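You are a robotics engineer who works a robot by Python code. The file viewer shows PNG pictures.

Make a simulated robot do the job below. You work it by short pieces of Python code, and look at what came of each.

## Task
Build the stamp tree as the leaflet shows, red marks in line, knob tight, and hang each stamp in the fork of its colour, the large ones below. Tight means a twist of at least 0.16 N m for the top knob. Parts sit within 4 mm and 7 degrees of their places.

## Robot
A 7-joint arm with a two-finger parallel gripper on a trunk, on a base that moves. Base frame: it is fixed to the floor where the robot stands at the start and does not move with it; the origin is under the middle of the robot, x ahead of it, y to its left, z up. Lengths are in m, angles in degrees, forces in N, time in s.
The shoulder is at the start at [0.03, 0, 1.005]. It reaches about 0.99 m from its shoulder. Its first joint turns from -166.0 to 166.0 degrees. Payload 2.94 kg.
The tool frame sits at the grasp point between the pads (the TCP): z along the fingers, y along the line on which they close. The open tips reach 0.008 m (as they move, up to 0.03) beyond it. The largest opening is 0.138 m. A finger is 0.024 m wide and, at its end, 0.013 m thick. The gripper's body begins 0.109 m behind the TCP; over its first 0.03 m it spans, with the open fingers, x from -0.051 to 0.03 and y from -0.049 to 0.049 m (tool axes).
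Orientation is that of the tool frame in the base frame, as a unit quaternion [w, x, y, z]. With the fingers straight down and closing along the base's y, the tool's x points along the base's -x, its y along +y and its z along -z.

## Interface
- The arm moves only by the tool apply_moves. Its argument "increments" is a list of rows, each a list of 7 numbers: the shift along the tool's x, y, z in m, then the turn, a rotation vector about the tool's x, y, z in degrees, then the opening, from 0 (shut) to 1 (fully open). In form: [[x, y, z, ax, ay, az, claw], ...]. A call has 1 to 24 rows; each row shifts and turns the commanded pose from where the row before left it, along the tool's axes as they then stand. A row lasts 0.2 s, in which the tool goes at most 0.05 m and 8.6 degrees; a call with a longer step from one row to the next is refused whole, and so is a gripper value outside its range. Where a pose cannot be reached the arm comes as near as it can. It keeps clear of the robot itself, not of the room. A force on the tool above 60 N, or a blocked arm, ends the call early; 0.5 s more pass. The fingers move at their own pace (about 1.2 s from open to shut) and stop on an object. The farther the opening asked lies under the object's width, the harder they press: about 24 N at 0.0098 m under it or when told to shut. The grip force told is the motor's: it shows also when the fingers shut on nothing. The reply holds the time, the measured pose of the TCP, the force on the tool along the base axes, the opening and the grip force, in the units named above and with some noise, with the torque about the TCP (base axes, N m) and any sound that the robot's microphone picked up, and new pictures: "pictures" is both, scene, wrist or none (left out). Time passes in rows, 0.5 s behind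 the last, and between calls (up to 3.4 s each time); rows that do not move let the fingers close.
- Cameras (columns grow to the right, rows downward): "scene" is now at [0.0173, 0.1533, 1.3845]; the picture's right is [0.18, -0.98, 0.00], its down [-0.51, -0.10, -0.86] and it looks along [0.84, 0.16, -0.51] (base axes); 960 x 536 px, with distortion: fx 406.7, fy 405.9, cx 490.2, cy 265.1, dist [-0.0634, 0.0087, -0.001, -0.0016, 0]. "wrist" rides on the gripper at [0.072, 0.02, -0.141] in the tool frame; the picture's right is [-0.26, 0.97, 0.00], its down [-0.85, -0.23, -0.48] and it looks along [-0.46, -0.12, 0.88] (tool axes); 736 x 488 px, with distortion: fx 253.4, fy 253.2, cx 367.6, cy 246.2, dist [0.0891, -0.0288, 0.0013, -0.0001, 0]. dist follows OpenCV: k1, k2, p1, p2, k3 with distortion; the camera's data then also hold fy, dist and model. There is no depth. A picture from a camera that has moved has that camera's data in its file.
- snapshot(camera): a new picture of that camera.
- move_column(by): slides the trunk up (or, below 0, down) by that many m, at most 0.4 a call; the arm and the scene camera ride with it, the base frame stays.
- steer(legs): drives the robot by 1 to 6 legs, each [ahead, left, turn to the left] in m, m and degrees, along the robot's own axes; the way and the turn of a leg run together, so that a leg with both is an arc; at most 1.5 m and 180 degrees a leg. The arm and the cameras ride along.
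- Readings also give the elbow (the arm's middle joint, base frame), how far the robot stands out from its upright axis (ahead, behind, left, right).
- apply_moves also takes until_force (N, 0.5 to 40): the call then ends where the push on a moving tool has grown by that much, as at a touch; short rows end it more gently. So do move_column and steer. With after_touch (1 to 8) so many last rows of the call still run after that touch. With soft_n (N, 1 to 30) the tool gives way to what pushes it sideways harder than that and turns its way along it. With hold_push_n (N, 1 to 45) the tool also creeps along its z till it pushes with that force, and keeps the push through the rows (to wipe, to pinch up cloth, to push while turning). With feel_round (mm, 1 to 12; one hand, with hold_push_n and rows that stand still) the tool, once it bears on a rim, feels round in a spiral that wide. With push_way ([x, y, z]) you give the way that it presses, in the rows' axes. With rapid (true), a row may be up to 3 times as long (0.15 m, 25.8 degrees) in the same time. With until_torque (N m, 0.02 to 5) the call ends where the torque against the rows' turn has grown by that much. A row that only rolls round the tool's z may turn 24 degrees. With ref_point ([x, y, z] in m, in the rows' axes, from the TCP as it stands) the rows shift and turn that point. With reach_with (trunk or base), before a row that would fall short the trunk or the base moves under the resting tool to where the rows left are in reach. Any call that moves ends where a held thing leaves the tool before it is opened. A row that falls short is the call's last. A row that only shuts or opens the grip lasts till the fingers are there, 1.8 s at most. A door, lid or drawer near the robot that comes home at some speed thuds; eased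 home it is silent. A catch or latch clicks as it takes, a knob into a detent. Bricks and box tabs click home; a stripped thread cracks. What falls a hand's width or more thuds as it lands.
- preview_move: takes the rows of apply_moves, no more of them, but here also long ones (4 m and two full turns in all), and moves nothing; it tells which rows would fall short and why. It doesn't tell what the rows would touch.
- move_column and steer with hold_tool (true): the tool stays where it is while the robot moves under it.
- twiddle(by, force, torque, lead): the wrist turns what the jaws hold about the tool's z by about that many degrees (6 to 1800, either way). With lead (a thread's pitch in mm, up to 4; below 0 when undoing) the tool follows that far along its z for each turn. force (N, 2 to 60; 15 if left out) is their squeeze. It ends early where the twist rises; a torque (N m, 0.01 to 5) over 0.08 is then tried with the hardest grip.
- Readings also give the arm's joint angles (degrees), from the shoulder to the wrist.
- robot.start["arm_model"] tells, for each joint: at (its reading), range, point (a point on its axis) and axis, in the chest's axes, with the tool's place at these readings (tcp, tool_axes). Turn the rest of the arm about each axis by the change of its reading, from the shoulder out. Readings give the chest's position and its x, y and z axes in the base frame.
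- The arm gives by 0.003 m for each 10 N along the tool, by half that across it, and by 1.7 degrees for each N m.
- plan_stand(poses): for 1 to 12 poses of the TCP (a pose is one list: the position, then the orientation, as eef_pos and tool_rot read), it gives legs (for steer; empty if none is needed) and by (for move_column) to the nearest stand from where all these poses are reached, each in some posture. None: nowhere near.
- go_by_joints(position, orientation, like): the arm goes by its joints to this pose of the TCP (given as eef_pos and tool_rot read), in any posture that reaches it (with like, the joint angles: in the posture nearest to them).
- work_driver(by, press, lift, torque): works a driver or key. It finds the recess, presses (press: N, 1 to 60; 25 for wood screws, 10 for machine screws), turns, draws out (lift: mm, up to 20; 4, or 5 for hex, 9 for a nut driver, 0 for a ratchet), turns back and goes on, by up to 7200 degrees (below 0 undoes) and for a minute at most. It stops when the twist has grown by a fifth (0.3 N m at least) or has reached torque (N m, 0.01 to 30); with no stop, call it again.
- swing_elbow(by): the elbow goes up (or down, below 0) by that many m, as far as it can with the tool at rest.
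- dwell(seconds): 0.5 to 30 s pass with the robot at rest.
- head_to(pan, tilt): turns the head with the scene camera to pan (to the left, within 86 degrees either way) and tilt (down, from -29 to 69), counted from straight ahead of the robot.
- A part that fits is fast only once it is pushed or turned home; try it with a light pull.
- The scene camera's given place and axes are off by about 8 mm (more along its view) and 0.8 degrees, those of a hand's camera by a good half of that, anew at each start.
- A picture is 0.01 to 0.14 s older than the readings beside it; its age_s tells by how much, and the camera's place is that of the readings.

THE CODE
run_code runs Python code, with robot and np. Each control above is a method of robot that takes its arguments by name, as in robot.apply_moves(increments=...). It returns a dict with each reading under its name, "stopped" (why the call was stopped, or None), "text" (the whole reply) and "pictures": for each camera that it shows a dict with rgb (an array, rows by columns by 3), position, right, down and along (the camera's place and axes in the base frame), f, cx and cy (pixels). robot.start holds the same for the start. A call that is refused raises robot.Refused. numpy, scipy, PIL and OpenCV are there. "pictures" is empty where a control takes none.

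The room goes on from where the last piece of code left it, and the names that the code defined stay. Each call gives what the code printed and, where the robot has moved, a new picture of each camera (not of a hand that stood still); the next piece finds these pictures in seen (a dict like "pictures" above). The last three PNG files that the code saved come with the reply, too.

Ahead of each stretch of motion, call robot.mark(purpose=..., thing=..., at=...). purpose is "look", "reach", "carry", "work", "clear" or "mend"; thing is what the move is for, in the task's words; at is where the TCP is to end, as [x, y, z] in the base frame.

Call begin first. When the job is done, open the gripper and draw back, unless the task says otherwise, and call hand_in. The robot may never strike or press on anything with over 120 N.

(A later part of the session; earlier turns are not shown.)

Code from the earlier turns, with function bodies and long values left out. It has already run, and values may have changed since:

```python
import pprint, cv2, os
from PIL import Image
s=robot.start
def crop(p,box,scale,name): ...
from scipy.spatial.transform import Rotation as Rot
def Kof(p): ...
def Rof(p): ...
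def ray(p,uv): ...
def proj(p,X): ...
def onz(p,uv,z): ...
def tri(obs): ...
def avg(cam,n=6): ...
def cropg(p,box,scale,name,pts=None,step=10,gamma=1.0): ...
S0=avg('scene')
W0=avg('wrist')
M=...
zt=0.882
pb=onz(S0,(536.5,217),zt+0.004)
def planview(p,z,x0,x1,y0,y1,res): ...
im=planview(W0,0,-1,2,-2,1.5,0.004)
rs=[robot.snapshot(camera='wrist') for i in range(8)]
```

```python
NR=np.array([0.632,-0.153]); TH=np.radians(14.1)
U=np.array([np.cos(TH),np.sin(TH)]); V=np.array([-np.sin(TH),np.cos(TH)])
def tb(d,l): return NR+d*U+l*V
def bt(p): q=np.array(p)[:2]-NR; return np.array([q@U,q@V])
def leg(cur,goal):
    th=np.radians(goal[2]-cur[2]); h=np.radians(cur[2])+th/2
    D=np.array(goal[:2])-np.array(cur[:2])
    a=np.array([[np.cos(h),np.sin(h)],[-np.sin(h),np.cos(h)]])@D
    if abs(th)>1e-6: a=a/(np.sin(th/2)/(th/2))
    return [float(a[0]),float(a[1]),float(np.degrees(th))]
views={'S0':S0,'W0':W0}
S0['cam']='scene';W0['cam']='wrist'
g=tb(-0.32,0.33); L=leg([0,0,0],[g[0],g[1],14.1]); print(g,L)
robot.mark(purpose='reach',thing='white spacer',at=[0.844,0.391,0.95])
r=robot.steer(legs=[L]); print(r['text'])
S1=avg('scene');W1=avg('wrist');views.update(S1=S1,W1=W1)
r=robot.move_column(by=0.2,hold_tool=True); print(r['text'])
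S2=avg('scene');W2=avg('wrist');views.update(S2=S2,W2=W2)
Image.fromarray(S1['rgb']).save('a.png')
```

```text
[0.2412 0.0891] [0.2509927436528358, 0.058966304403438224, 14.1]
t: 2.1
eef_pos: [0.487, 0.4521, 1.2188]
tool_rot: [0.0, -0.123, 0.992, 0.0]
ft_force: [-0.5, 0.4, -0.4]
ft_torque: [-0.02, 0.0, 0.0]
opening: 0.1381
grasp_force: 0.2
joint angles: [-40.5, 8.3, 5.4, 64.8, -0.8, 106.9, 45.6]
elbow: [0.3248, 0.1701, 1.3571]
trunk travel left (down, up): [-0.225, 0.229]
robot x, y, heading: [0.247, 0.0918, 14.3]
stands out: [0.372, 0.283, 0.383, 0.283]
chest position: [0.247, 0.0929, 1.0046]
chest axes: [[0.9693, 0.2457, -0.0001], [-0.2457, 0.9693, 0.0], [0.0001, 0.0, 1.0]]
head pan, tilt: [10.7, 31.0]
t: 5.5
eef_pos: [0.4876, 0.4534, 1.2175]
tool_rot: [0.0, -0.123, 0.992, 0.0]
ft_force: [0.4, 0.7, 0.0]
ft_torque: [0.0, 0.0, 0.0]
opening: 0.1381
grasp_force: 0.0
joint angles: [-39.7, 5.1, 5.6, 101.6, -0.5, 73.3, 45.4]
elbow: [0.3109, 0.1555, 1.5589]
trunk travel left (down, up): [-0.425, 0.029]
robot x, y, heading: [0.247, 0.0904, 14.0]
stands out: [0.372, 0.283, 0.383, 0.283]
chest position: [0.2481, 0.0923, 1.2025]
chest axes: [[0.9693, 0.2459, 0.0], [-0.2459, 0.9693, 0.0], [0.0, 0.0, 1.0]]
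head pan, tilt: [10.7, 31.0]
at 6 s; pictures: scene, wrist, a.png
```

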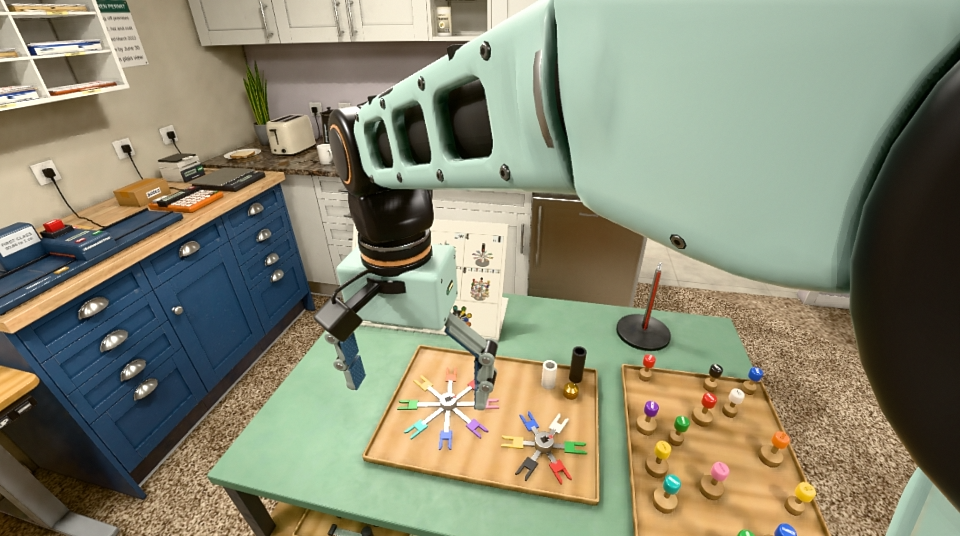

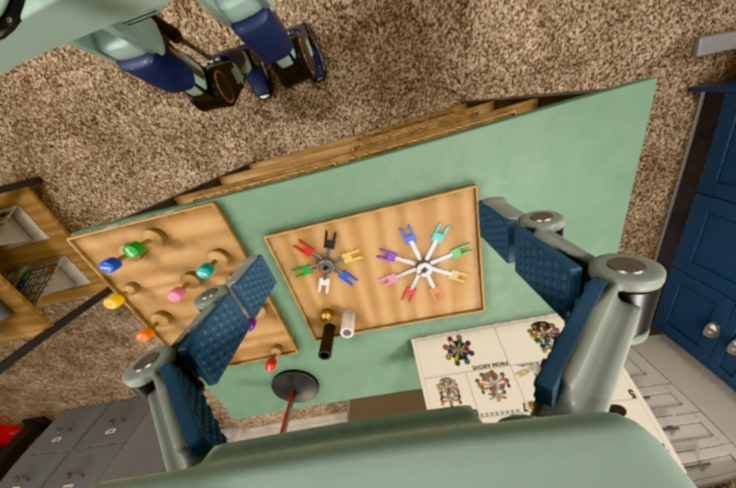

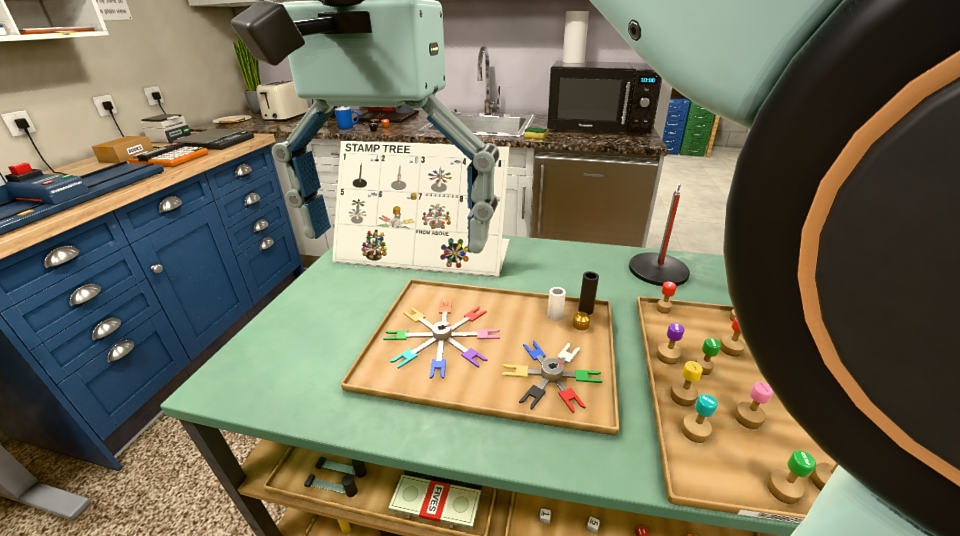

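```python
for k in ['S1','S2','W1','W2']:
    views[k]['cam']='scene' if k[0]=='S' else 'wrist'; print(k,views[k]['position'],views[k]['along'])
cropg(S1,(325,135,515,280),6,'a.png',step=20)
cropg(S1,(495,175,700,420),5,'b.png')
cropg(S2,(495,255,690,490),5,'c.png')
```

```text
S1 [0.2269 0.2449 1.3844] [ 0.7778  0.3606 -0.5148]
S2 [0.2274 0.2452 1.5821] [ 0.7777  0.3608 -0.5147]
W1 [0.4138 0.4534 1.3611] [ 0.4764 -0.0096 -0.8792]
W2 [0.414  0.4538 1.3606] [ 0.4765 -0.0102 -0.8792]
at 6 s; pictures: a.png, b.png, c.png
```

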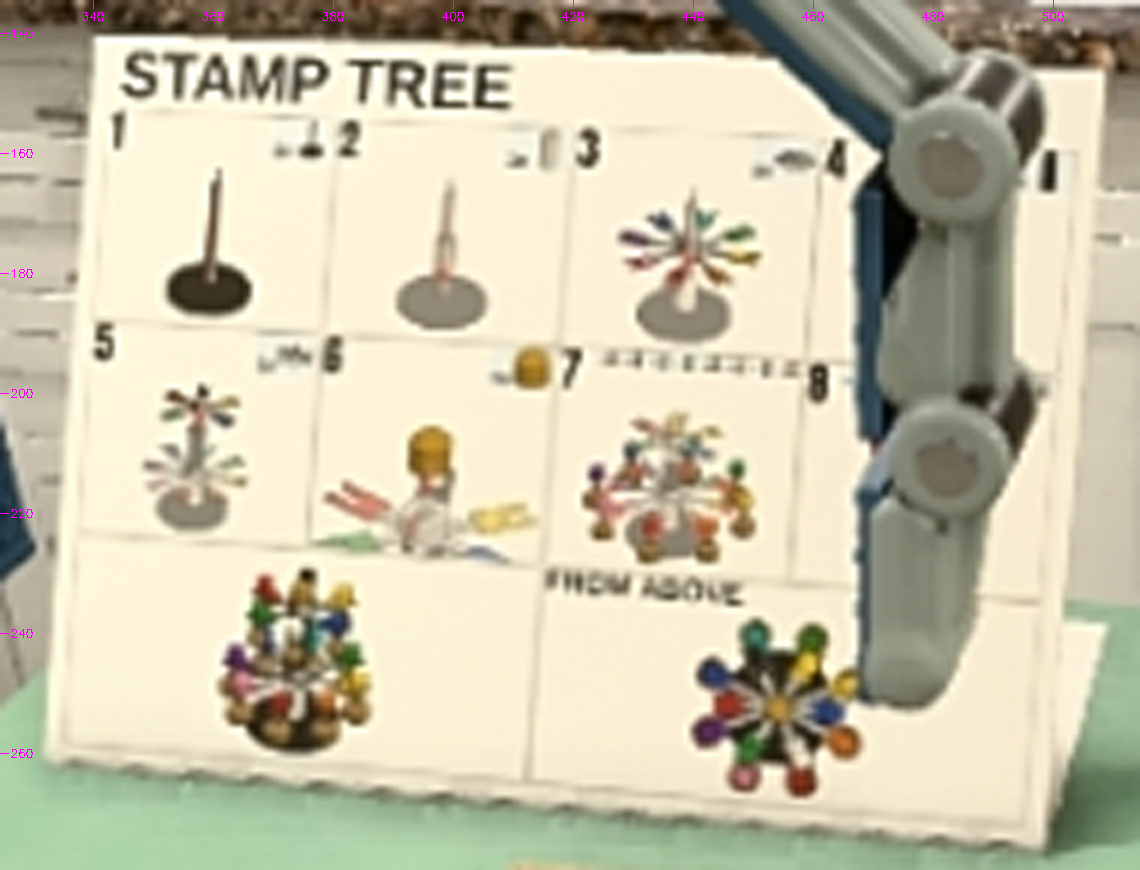

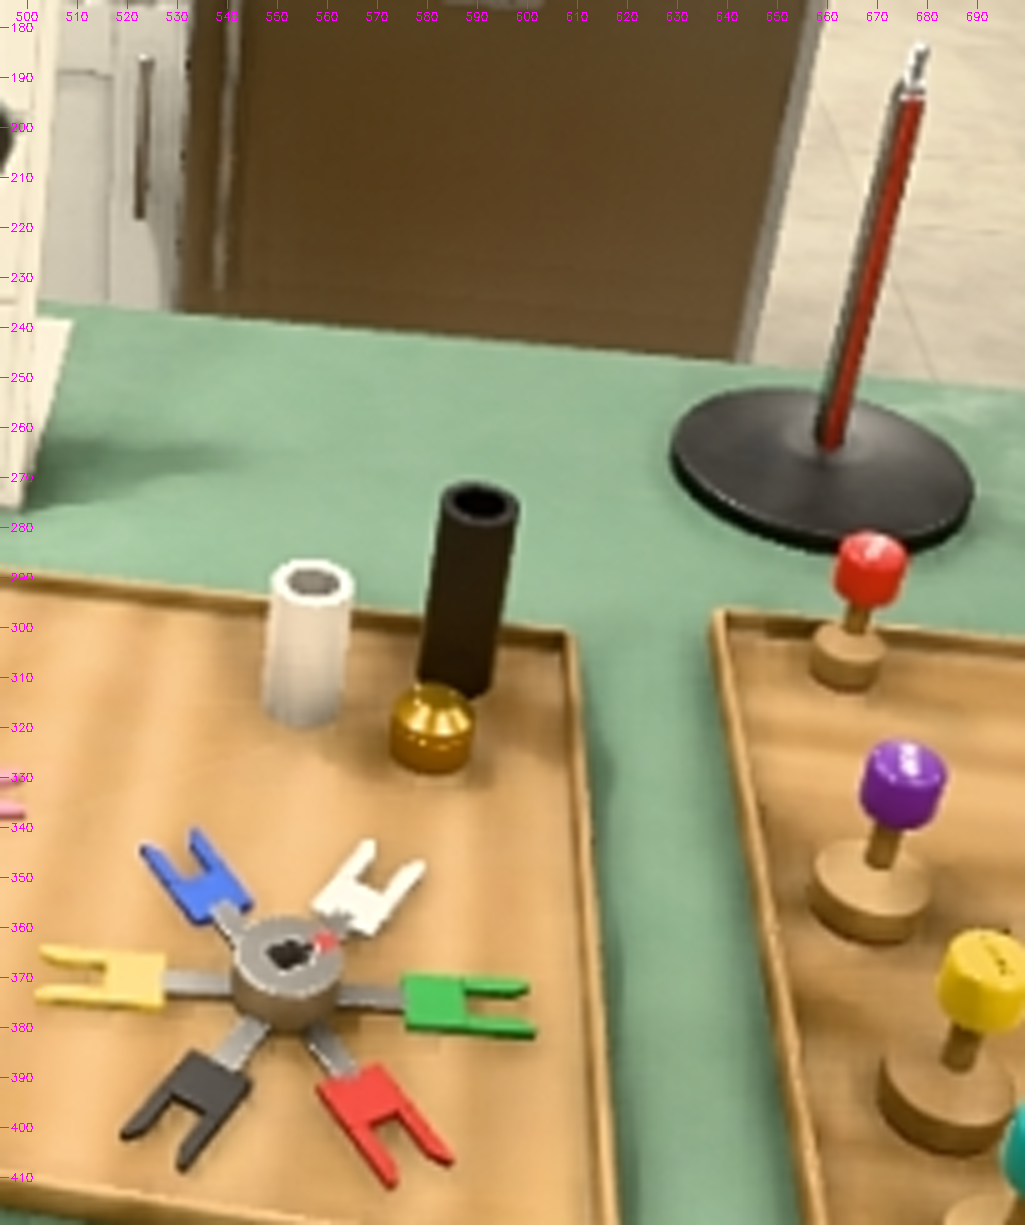

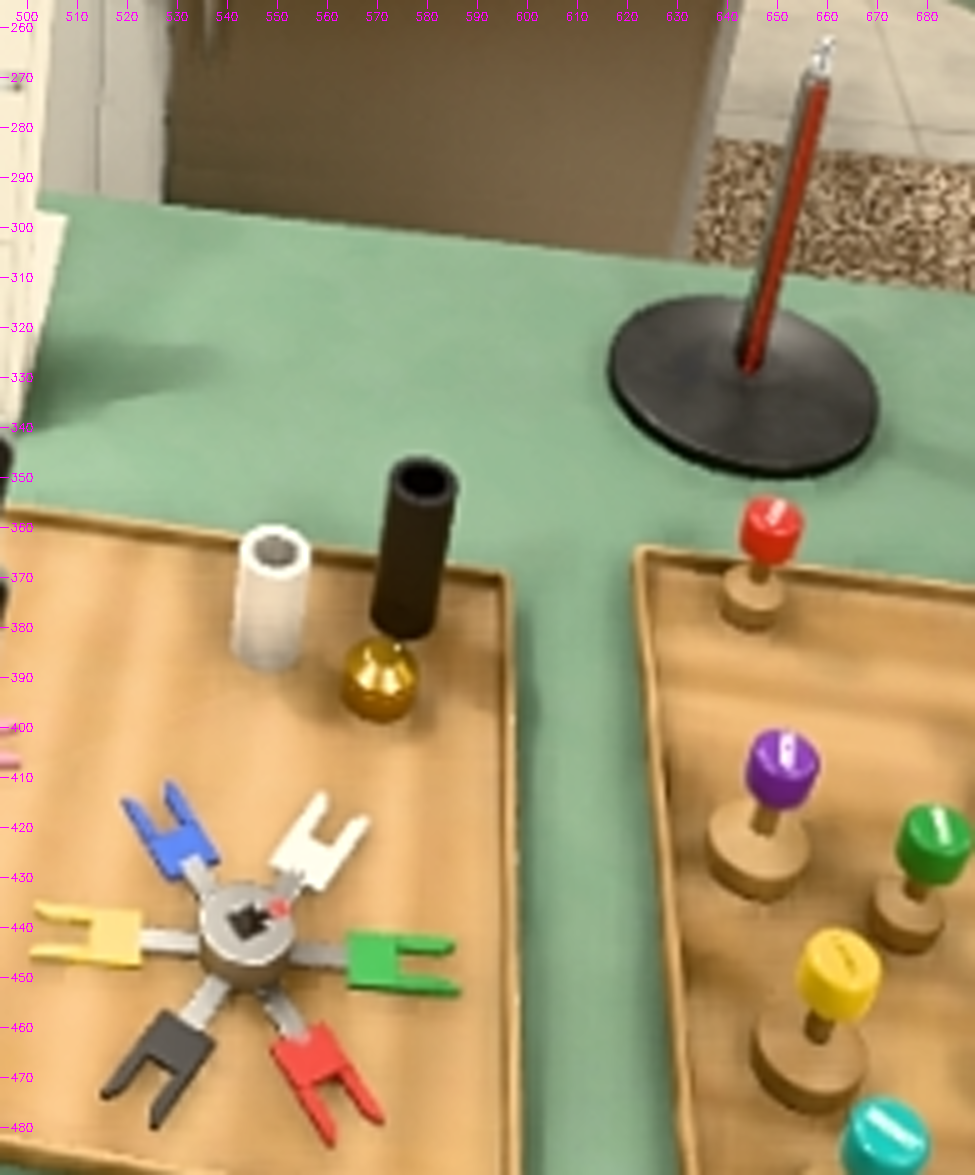

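```python
cropg(W2,(255,200,485,440),5,'a.png')
cropg(S1,(335,270,520,400),6,'b.png')
cropg(S2,(355,335,520,470),7,'c.png')
Rt0=np.array(s['arm_model']['tool_axes']).T
u_,_,v_=np.linalg.svd(Rt0);Rt0=u_@v_
R_tc=Rt0.T@Rof(W0); t_tc=np.array([0.0705,0.0191,-0.1427])
def toolpose(p=None):
    if p is None: p=robot.snapshot(camera='wrist')['pictures']['wrist']
    R=Rof(p)@R_tc.T
    return np.array(p['position'])-R@t_tc,R
def Rtool(az,tilt=0,roll=0):
    # az: way the fingers lean to (deg), camera on the side opposite to az when roll=0
    R0=np.array([[-1,0,0],[0,1,0],[0,0,-1.]])
    return Rot.from_euler('z',az,degrees=True).as_matrix()@Rot.from_euler('y',-tilt,degrees=True).as_matrix()@R0@Rot.from_euler('z',roll,degrees=True).as_matrix()
def quat(R):
    q=Rot.from_matrix(R).as_quat(); return [float(q[3]),float(q[0]),float(q[1]),float(q[2])]
def rows_from(poses,start,claws):
    p0,R0=start; out=[]
    for (p,R),c in zip(poses,claws):
        out.append([float(v) for v in list(R0.T@(p-p0))+list(Rot.from_matrix(R0.T@R).as_rotvec(degrees=True))]+[float(c)])
        p0,R0=p,R
    return out
def prev(poses,start=None):
    start=start or toolpose()
    r=robot.preview_move(increments=rows_from(poses,start,[1]*len(poses))); return r['text']
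print(toolpose())
for k,ob in {'white':[(S0,(455.5,235.3)),(W0,(466.2,369)),(S1,(557.2,290.8)),(S2,(549.4,364.6))],
 'black':[(W0,(450.2,392.3)),(S1,(590.6,275.3)),(S2,(579.2,350.8))],
 'knob':[(W0,(439.2,354.5)),(S1,(581,319.5)),(S2,(570.5,390))],
 'stud':[(S0,(540,146.3)),(S1,(678.8,184)),(S2,(659.7,263))],
 'hubS':[(S0,(456.7,286)),(W0,(435.7,314.5)),(S1,(552.2,365.3)),(S2,(544,438.7))]}.items():
    print(k,*tri(ob))
R1=Rtool(27,45);R2=Rtool(9,45);print(R1)
G=np.array([0.844,0.391,0.942]);Pp=np.array([1.132,0.224,0])
print(prev([(G-0.1*R1[:,2],R1),(G-0.02*R1[:,2],R1),(G-0.02*R1[:,2]+[0,0,0.1],R1),(Pp+[0,0,1.17]-0.02*R2[:,2],R2),(Pp+[0,0,0.95]-0.02*R2[:,2],R2)]))
```

```text
(array([0.4872, 0.4524, 1.218 ]), array([[-0.9695, -0.2452,  0.0012],
       [-0.2452,  0.9695, -0.0011],
       [-0.0009, -0.0013, -1.    ]]))
white [0.8635 0.3968 0.942 ] [array([0.3, 0.1]), array([1.7, 0.3]), array([ 0.7, -0.1]), array([0.6, 1. ])]
black [0.9107 0.3454 0.9628] [array([1.5, 0.5]), array([0.8, 0.2]), array([0.5, 0.8])]
knob [0.8544 0.3425 0.897 ] [array([ 0.9, -0.1]), array([ 0.8, -0.3]), array([0.4, 0.7])]
stud [1.1448 0.225  1.0929] [array([0.3, 0. ]), array([-0.3, -0.2]), array([-0.1,  0.1])]
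hubS [0.7097 0.3549 0.9021] [array([ 0.5, -0.2]), array([ 1.4, -0.2]), array([ 0.9, -0.4]), array([0.3, 1.1])]
[[-0.63   -0.454   0.63  ]
 [-0.321   0.891   0.321 ]
 [-0.7071  0.     -0.7071]]
every row is in reach
at 6 s; pictures: scene, wrist, a.png, b.png, c.png
```

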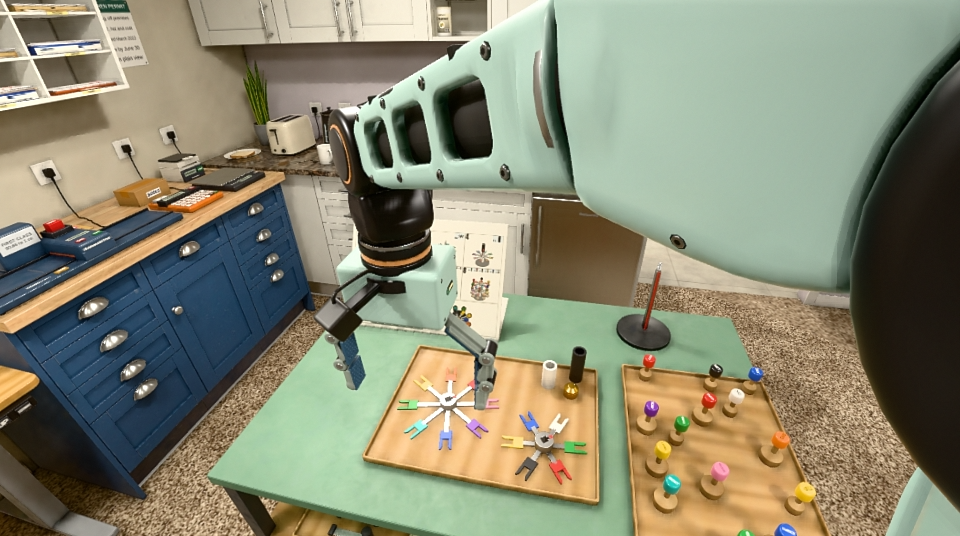

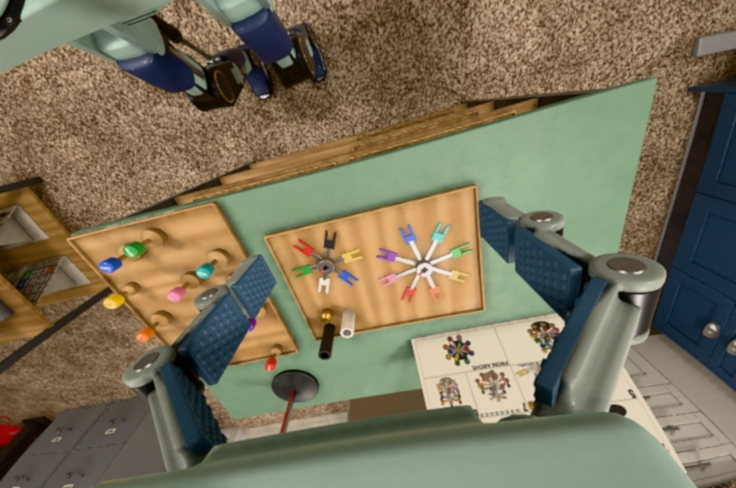

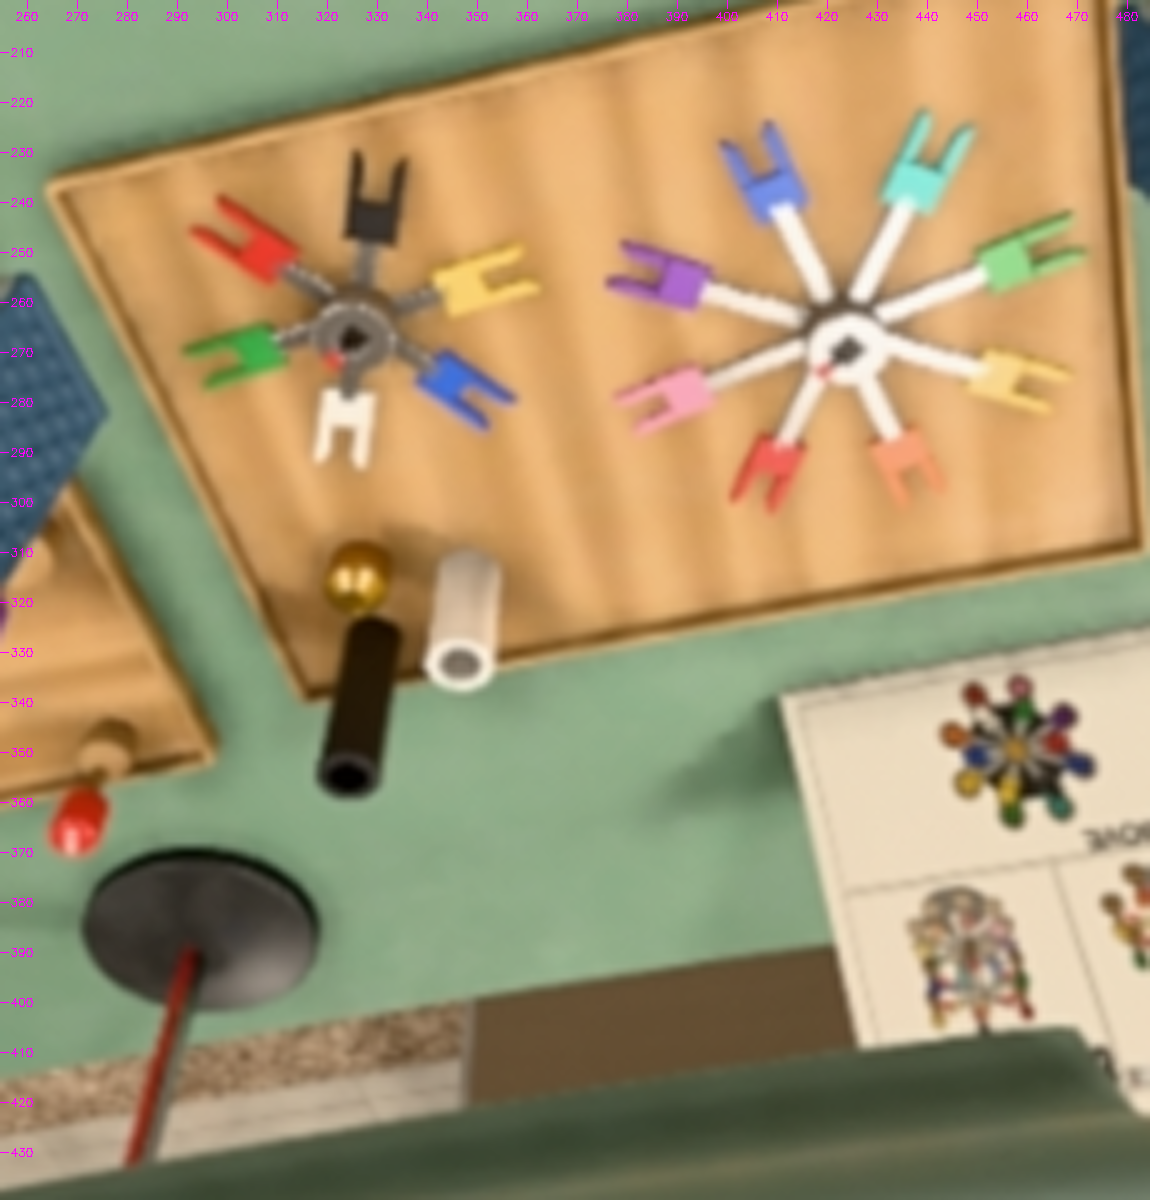

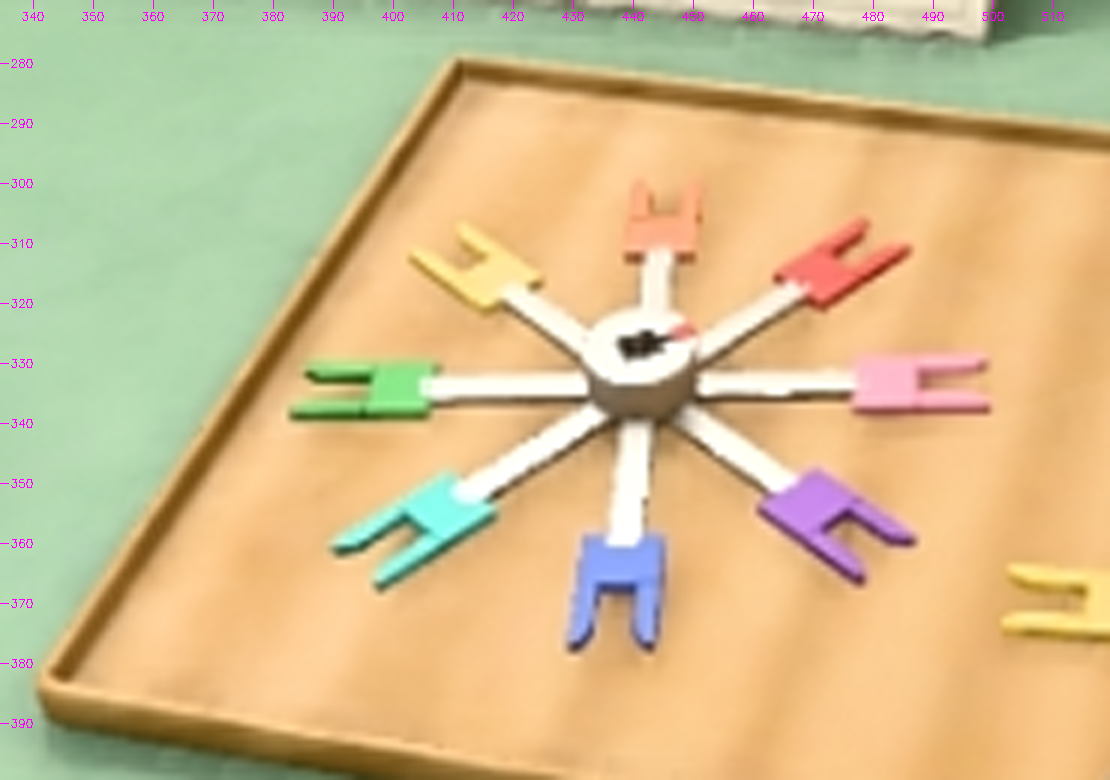

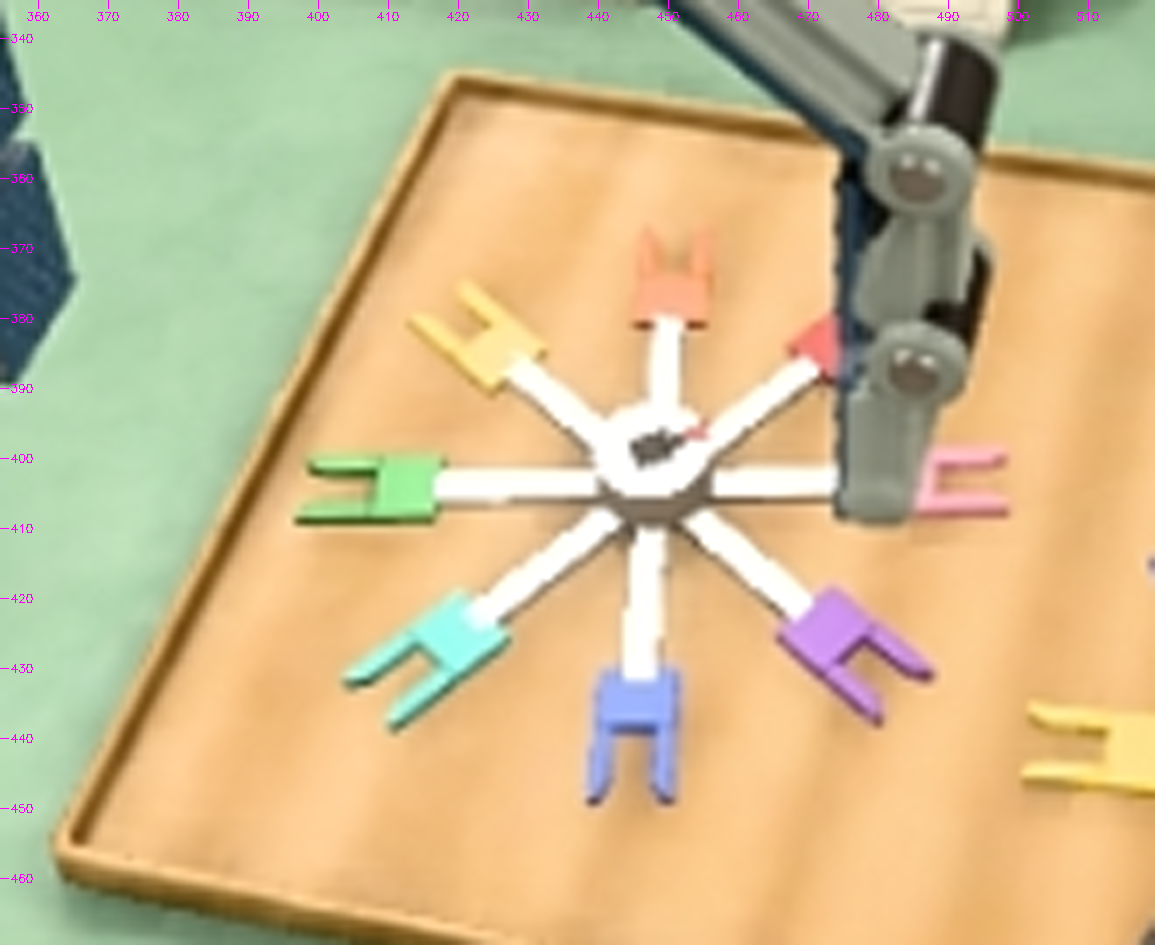

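```python
OPEN=0.1381
state={'claw':1.0}
def slerp(Ra,Rb,t): return Ra@Rot.from_rotvec(t*Rot.from_matrix(Ra.T@Rb).as_rotvec()).as_matrix()
def path(wps,start,v=0.04,w=7.5,blend=0.03,ease=True):
    W=[start]+list(wps)
    def cost(a,b): return max(np.linalg.norm(a[0]-b[0])/v,np.degrees(Rot.from_matrix(a[1].T@b[1]).magnitude())/w,1e-6)
    def lerp(a,b,t): return (a[0]+(b[0]-a[0])*t,slerp(a[1],b[1],t))
    dense=[W[0]];prevpt=W[0]
    for i in range(1,len(W)):
        if i<len(W)-1 and blend>0:
            la=np.linalg.norm(W[i][0]-W[i-1][0]);lb=np.linalg.norm(W[i+1][0]-W[i][0])
            a=lerp(W[i],W[i-1],min(0.45,blend/max(la,1e-6)));b=lerp(W[i],W[i+1],min(0.45,blend/max(lb,1e-6)))
            dense+=[lerp(prevpt,a,t) for t in np.linspace(0,1,30)[1:]]
            dense+=[lerp(lerp(a,W[i],t),lerp(W[i],b,t),t) for t in np.linspace(0,1,20)[1:]]
            prevpt=b
        else:
            dense+=[lerp(prevpt,W[i],t) for t in np.linspace(0,1,30)[1:]];prevpt=W[i]
    c=np.r_[0,np.cumsum([cost(a,b) for a,b in zip(dense[:-1],dense[1:])])]
    T=c[-1]
    if ease and T>1.0:
        n=max(int(np.ceil(T+1.0)),2); wt=np.ones(n); wt[0]=0.55; wt[-1]=0.45
    else:
        n=max(int(np.ceil(T-1e-6)),1); wt=np.ones(n)
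    ss=np.cumsum(wt)/wt.sum()*T
    out=[]
    for x in ss:
        j=min(max(np.searchsorted(c,x)-1,0),len(dense)-2)
        out.append(lerp(dense[j],dense[j+1],min(1,(x-c[j])/(c[j+1]-c[j]))))
    return out
log=[]
def brief(r):
    return 'stopped=%s pos=%s F=%s T=%s open=%s grip=%s joints=%s'%(r['stopped'],r.get('eef_pos'),r.get('ft_force'),r.get('ft_torque'),r.get('opening'),r.get('grasp_force'),r.get('joint angles'))+''.join(' | '+l for l in r['text'].split('\n') if l.split(':')[0] not in ('t','eef_pos','tool_rot','ft_force','ft_torque','opening','grasp_force','joint angles','elbow','trunk travel left (down, up)','robot x, y, heading','stands out','chest position','chest axes','head pan, tilt'))
def move(wps,width=None,v=0.04,w=7.5,blend=0.03,ease=True,still=0,claw_from=0.0,quiet=False,**kw):
    start=toolpose()
    wps=[(np.array(p,float),R) for p,R in wps]
    ps=path(wps,start,v,w,blend,ease)
    c1=state['claw'] if width is None else float(np.clip(width/OPEN,0,1))
    cl=[state['claw'] if (i+1)/len(ps)<=claw_from else c1 for i in range(len(ps))]
    rows=rows_from(ps,start,cl)+[[0.]*6+[c1]]*still
    state['claw']=c1
    nch=int(np.ceil(len(rows)/24)); sz=int(np.ceil(len(rows)/nch))
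    for i in range(0,len(rows),sz):
        r=robot.apply_moves(increments=rows[i:i+sz],**kw)
        if r['stopped']: break
    p,R=toolpose(); log.append((r,p,R))
    if not quiet:
        print(len(rows),'rows;',brief(r)); print('   err mm',np.round((p-wps[-1][0])*1000,1),'deg',np.round(Rot.from_matrix(R@wps[-1][1].T).as_rotvec(degrees=True),2))
    return r
def grip(width,quiet=False):
    state['claw']=float(np.clip(width/OPEN,0,1))
    r=robot.apply_moves(increments=[[0.]*6+[state['claw']]])
    if not quiet: print(brief(r))
    return r
def shot(name,scene=True,n=4):
    w=avg('wrist',n);w['cam']='wrist';views['W'+name]=w
    if scene:
        q=avg('scene',n);q['cam']='scene';views['S'+name]=q
    return w
G=np.array([0.862,0.396,0.932]);R1=Rtool(27,45)
robot.mark(purpose='reach',thing='white spacer',at=list(G-0.02*R1[:,2]))
pre=G-0.11*R1[:,2]
p0,R0=toolpose()
move([(0.5*(p0+pre)+[0.01,0,0.0],slerp(R0,R1,0.55))],width=0.085); shot('3')
move([(pre,R1)],width=0.05); shot('4')
Image.fromarray(views['W3']['rgb']).save('a.png')
```

```text
6 rows; stopped=None pos=[0.6512, 0.4074, 1.1158] F=[0.0, -0.2, 0.4] T=[0.03, -0.03, 0.01] open=0.0851 grip=0.1 joints=[-31.5, 7.6, -1.7, 120.8, -16.7, 29.5, 36.3] | joints allow a turn about the tool's z of: [210.0, -220.0]
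   err mm [2.5 0.5 1.9] deg [-0.07  0.23 -0.28]
6 rows; stopped=None pos=[0.7921, 0.3588, 1.0098] F=[0.2, -0.1, 0.4] T=[0.02, 0.03, 0.01] open=0.0501 grip=0.1 joints=[-37.0, 31.6, -28.4, 125.9, -28.5, -22.9, 36.5] | joints allow a turn about the tool's z of: [300.0, -300.0]
   err mm [-0.3  0.2 -0.3] deg [ 0.19 -0.03  0.29]
at 9 s; pictures: scene, wrist, a.png
```

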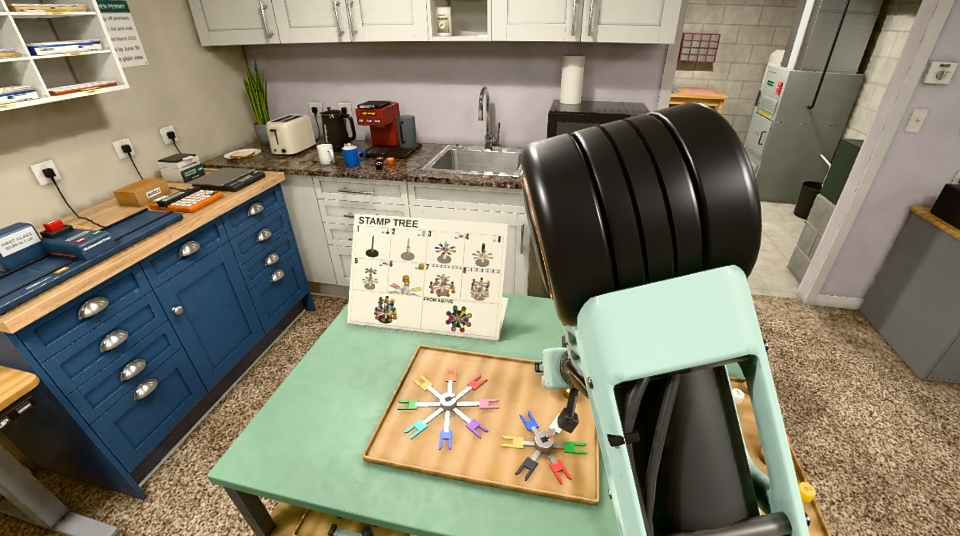

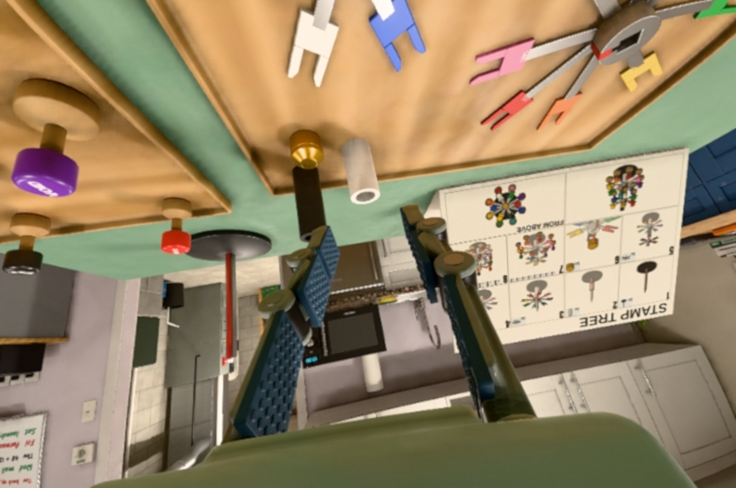

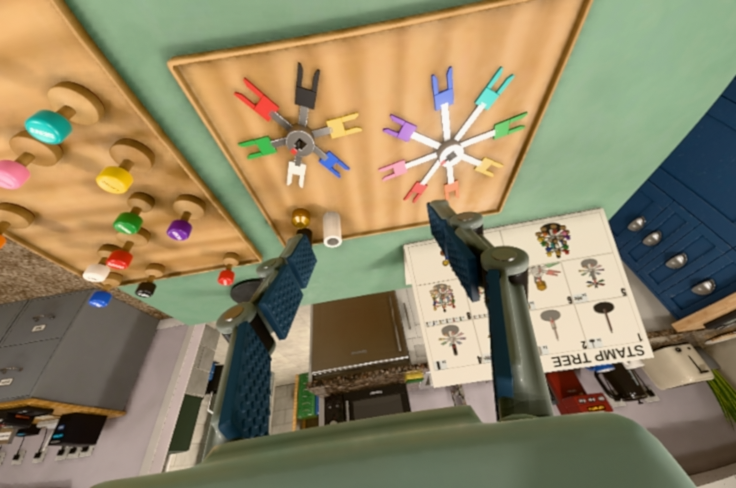

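```python
W3,W4,S3,S4=[views[k] for k in ['W3','W4','S3','S4']]
cropg(W4,(425,135,705,365),4,'a.png',step=20)
cropg(W4,(150,110,440,390),4,'b.png',step=20)
cropg(W4,(260,0,736,140),2.5,'c.png',step=20)
```

```text
at 9 s; pictures: a.png, b.png, c.png
```

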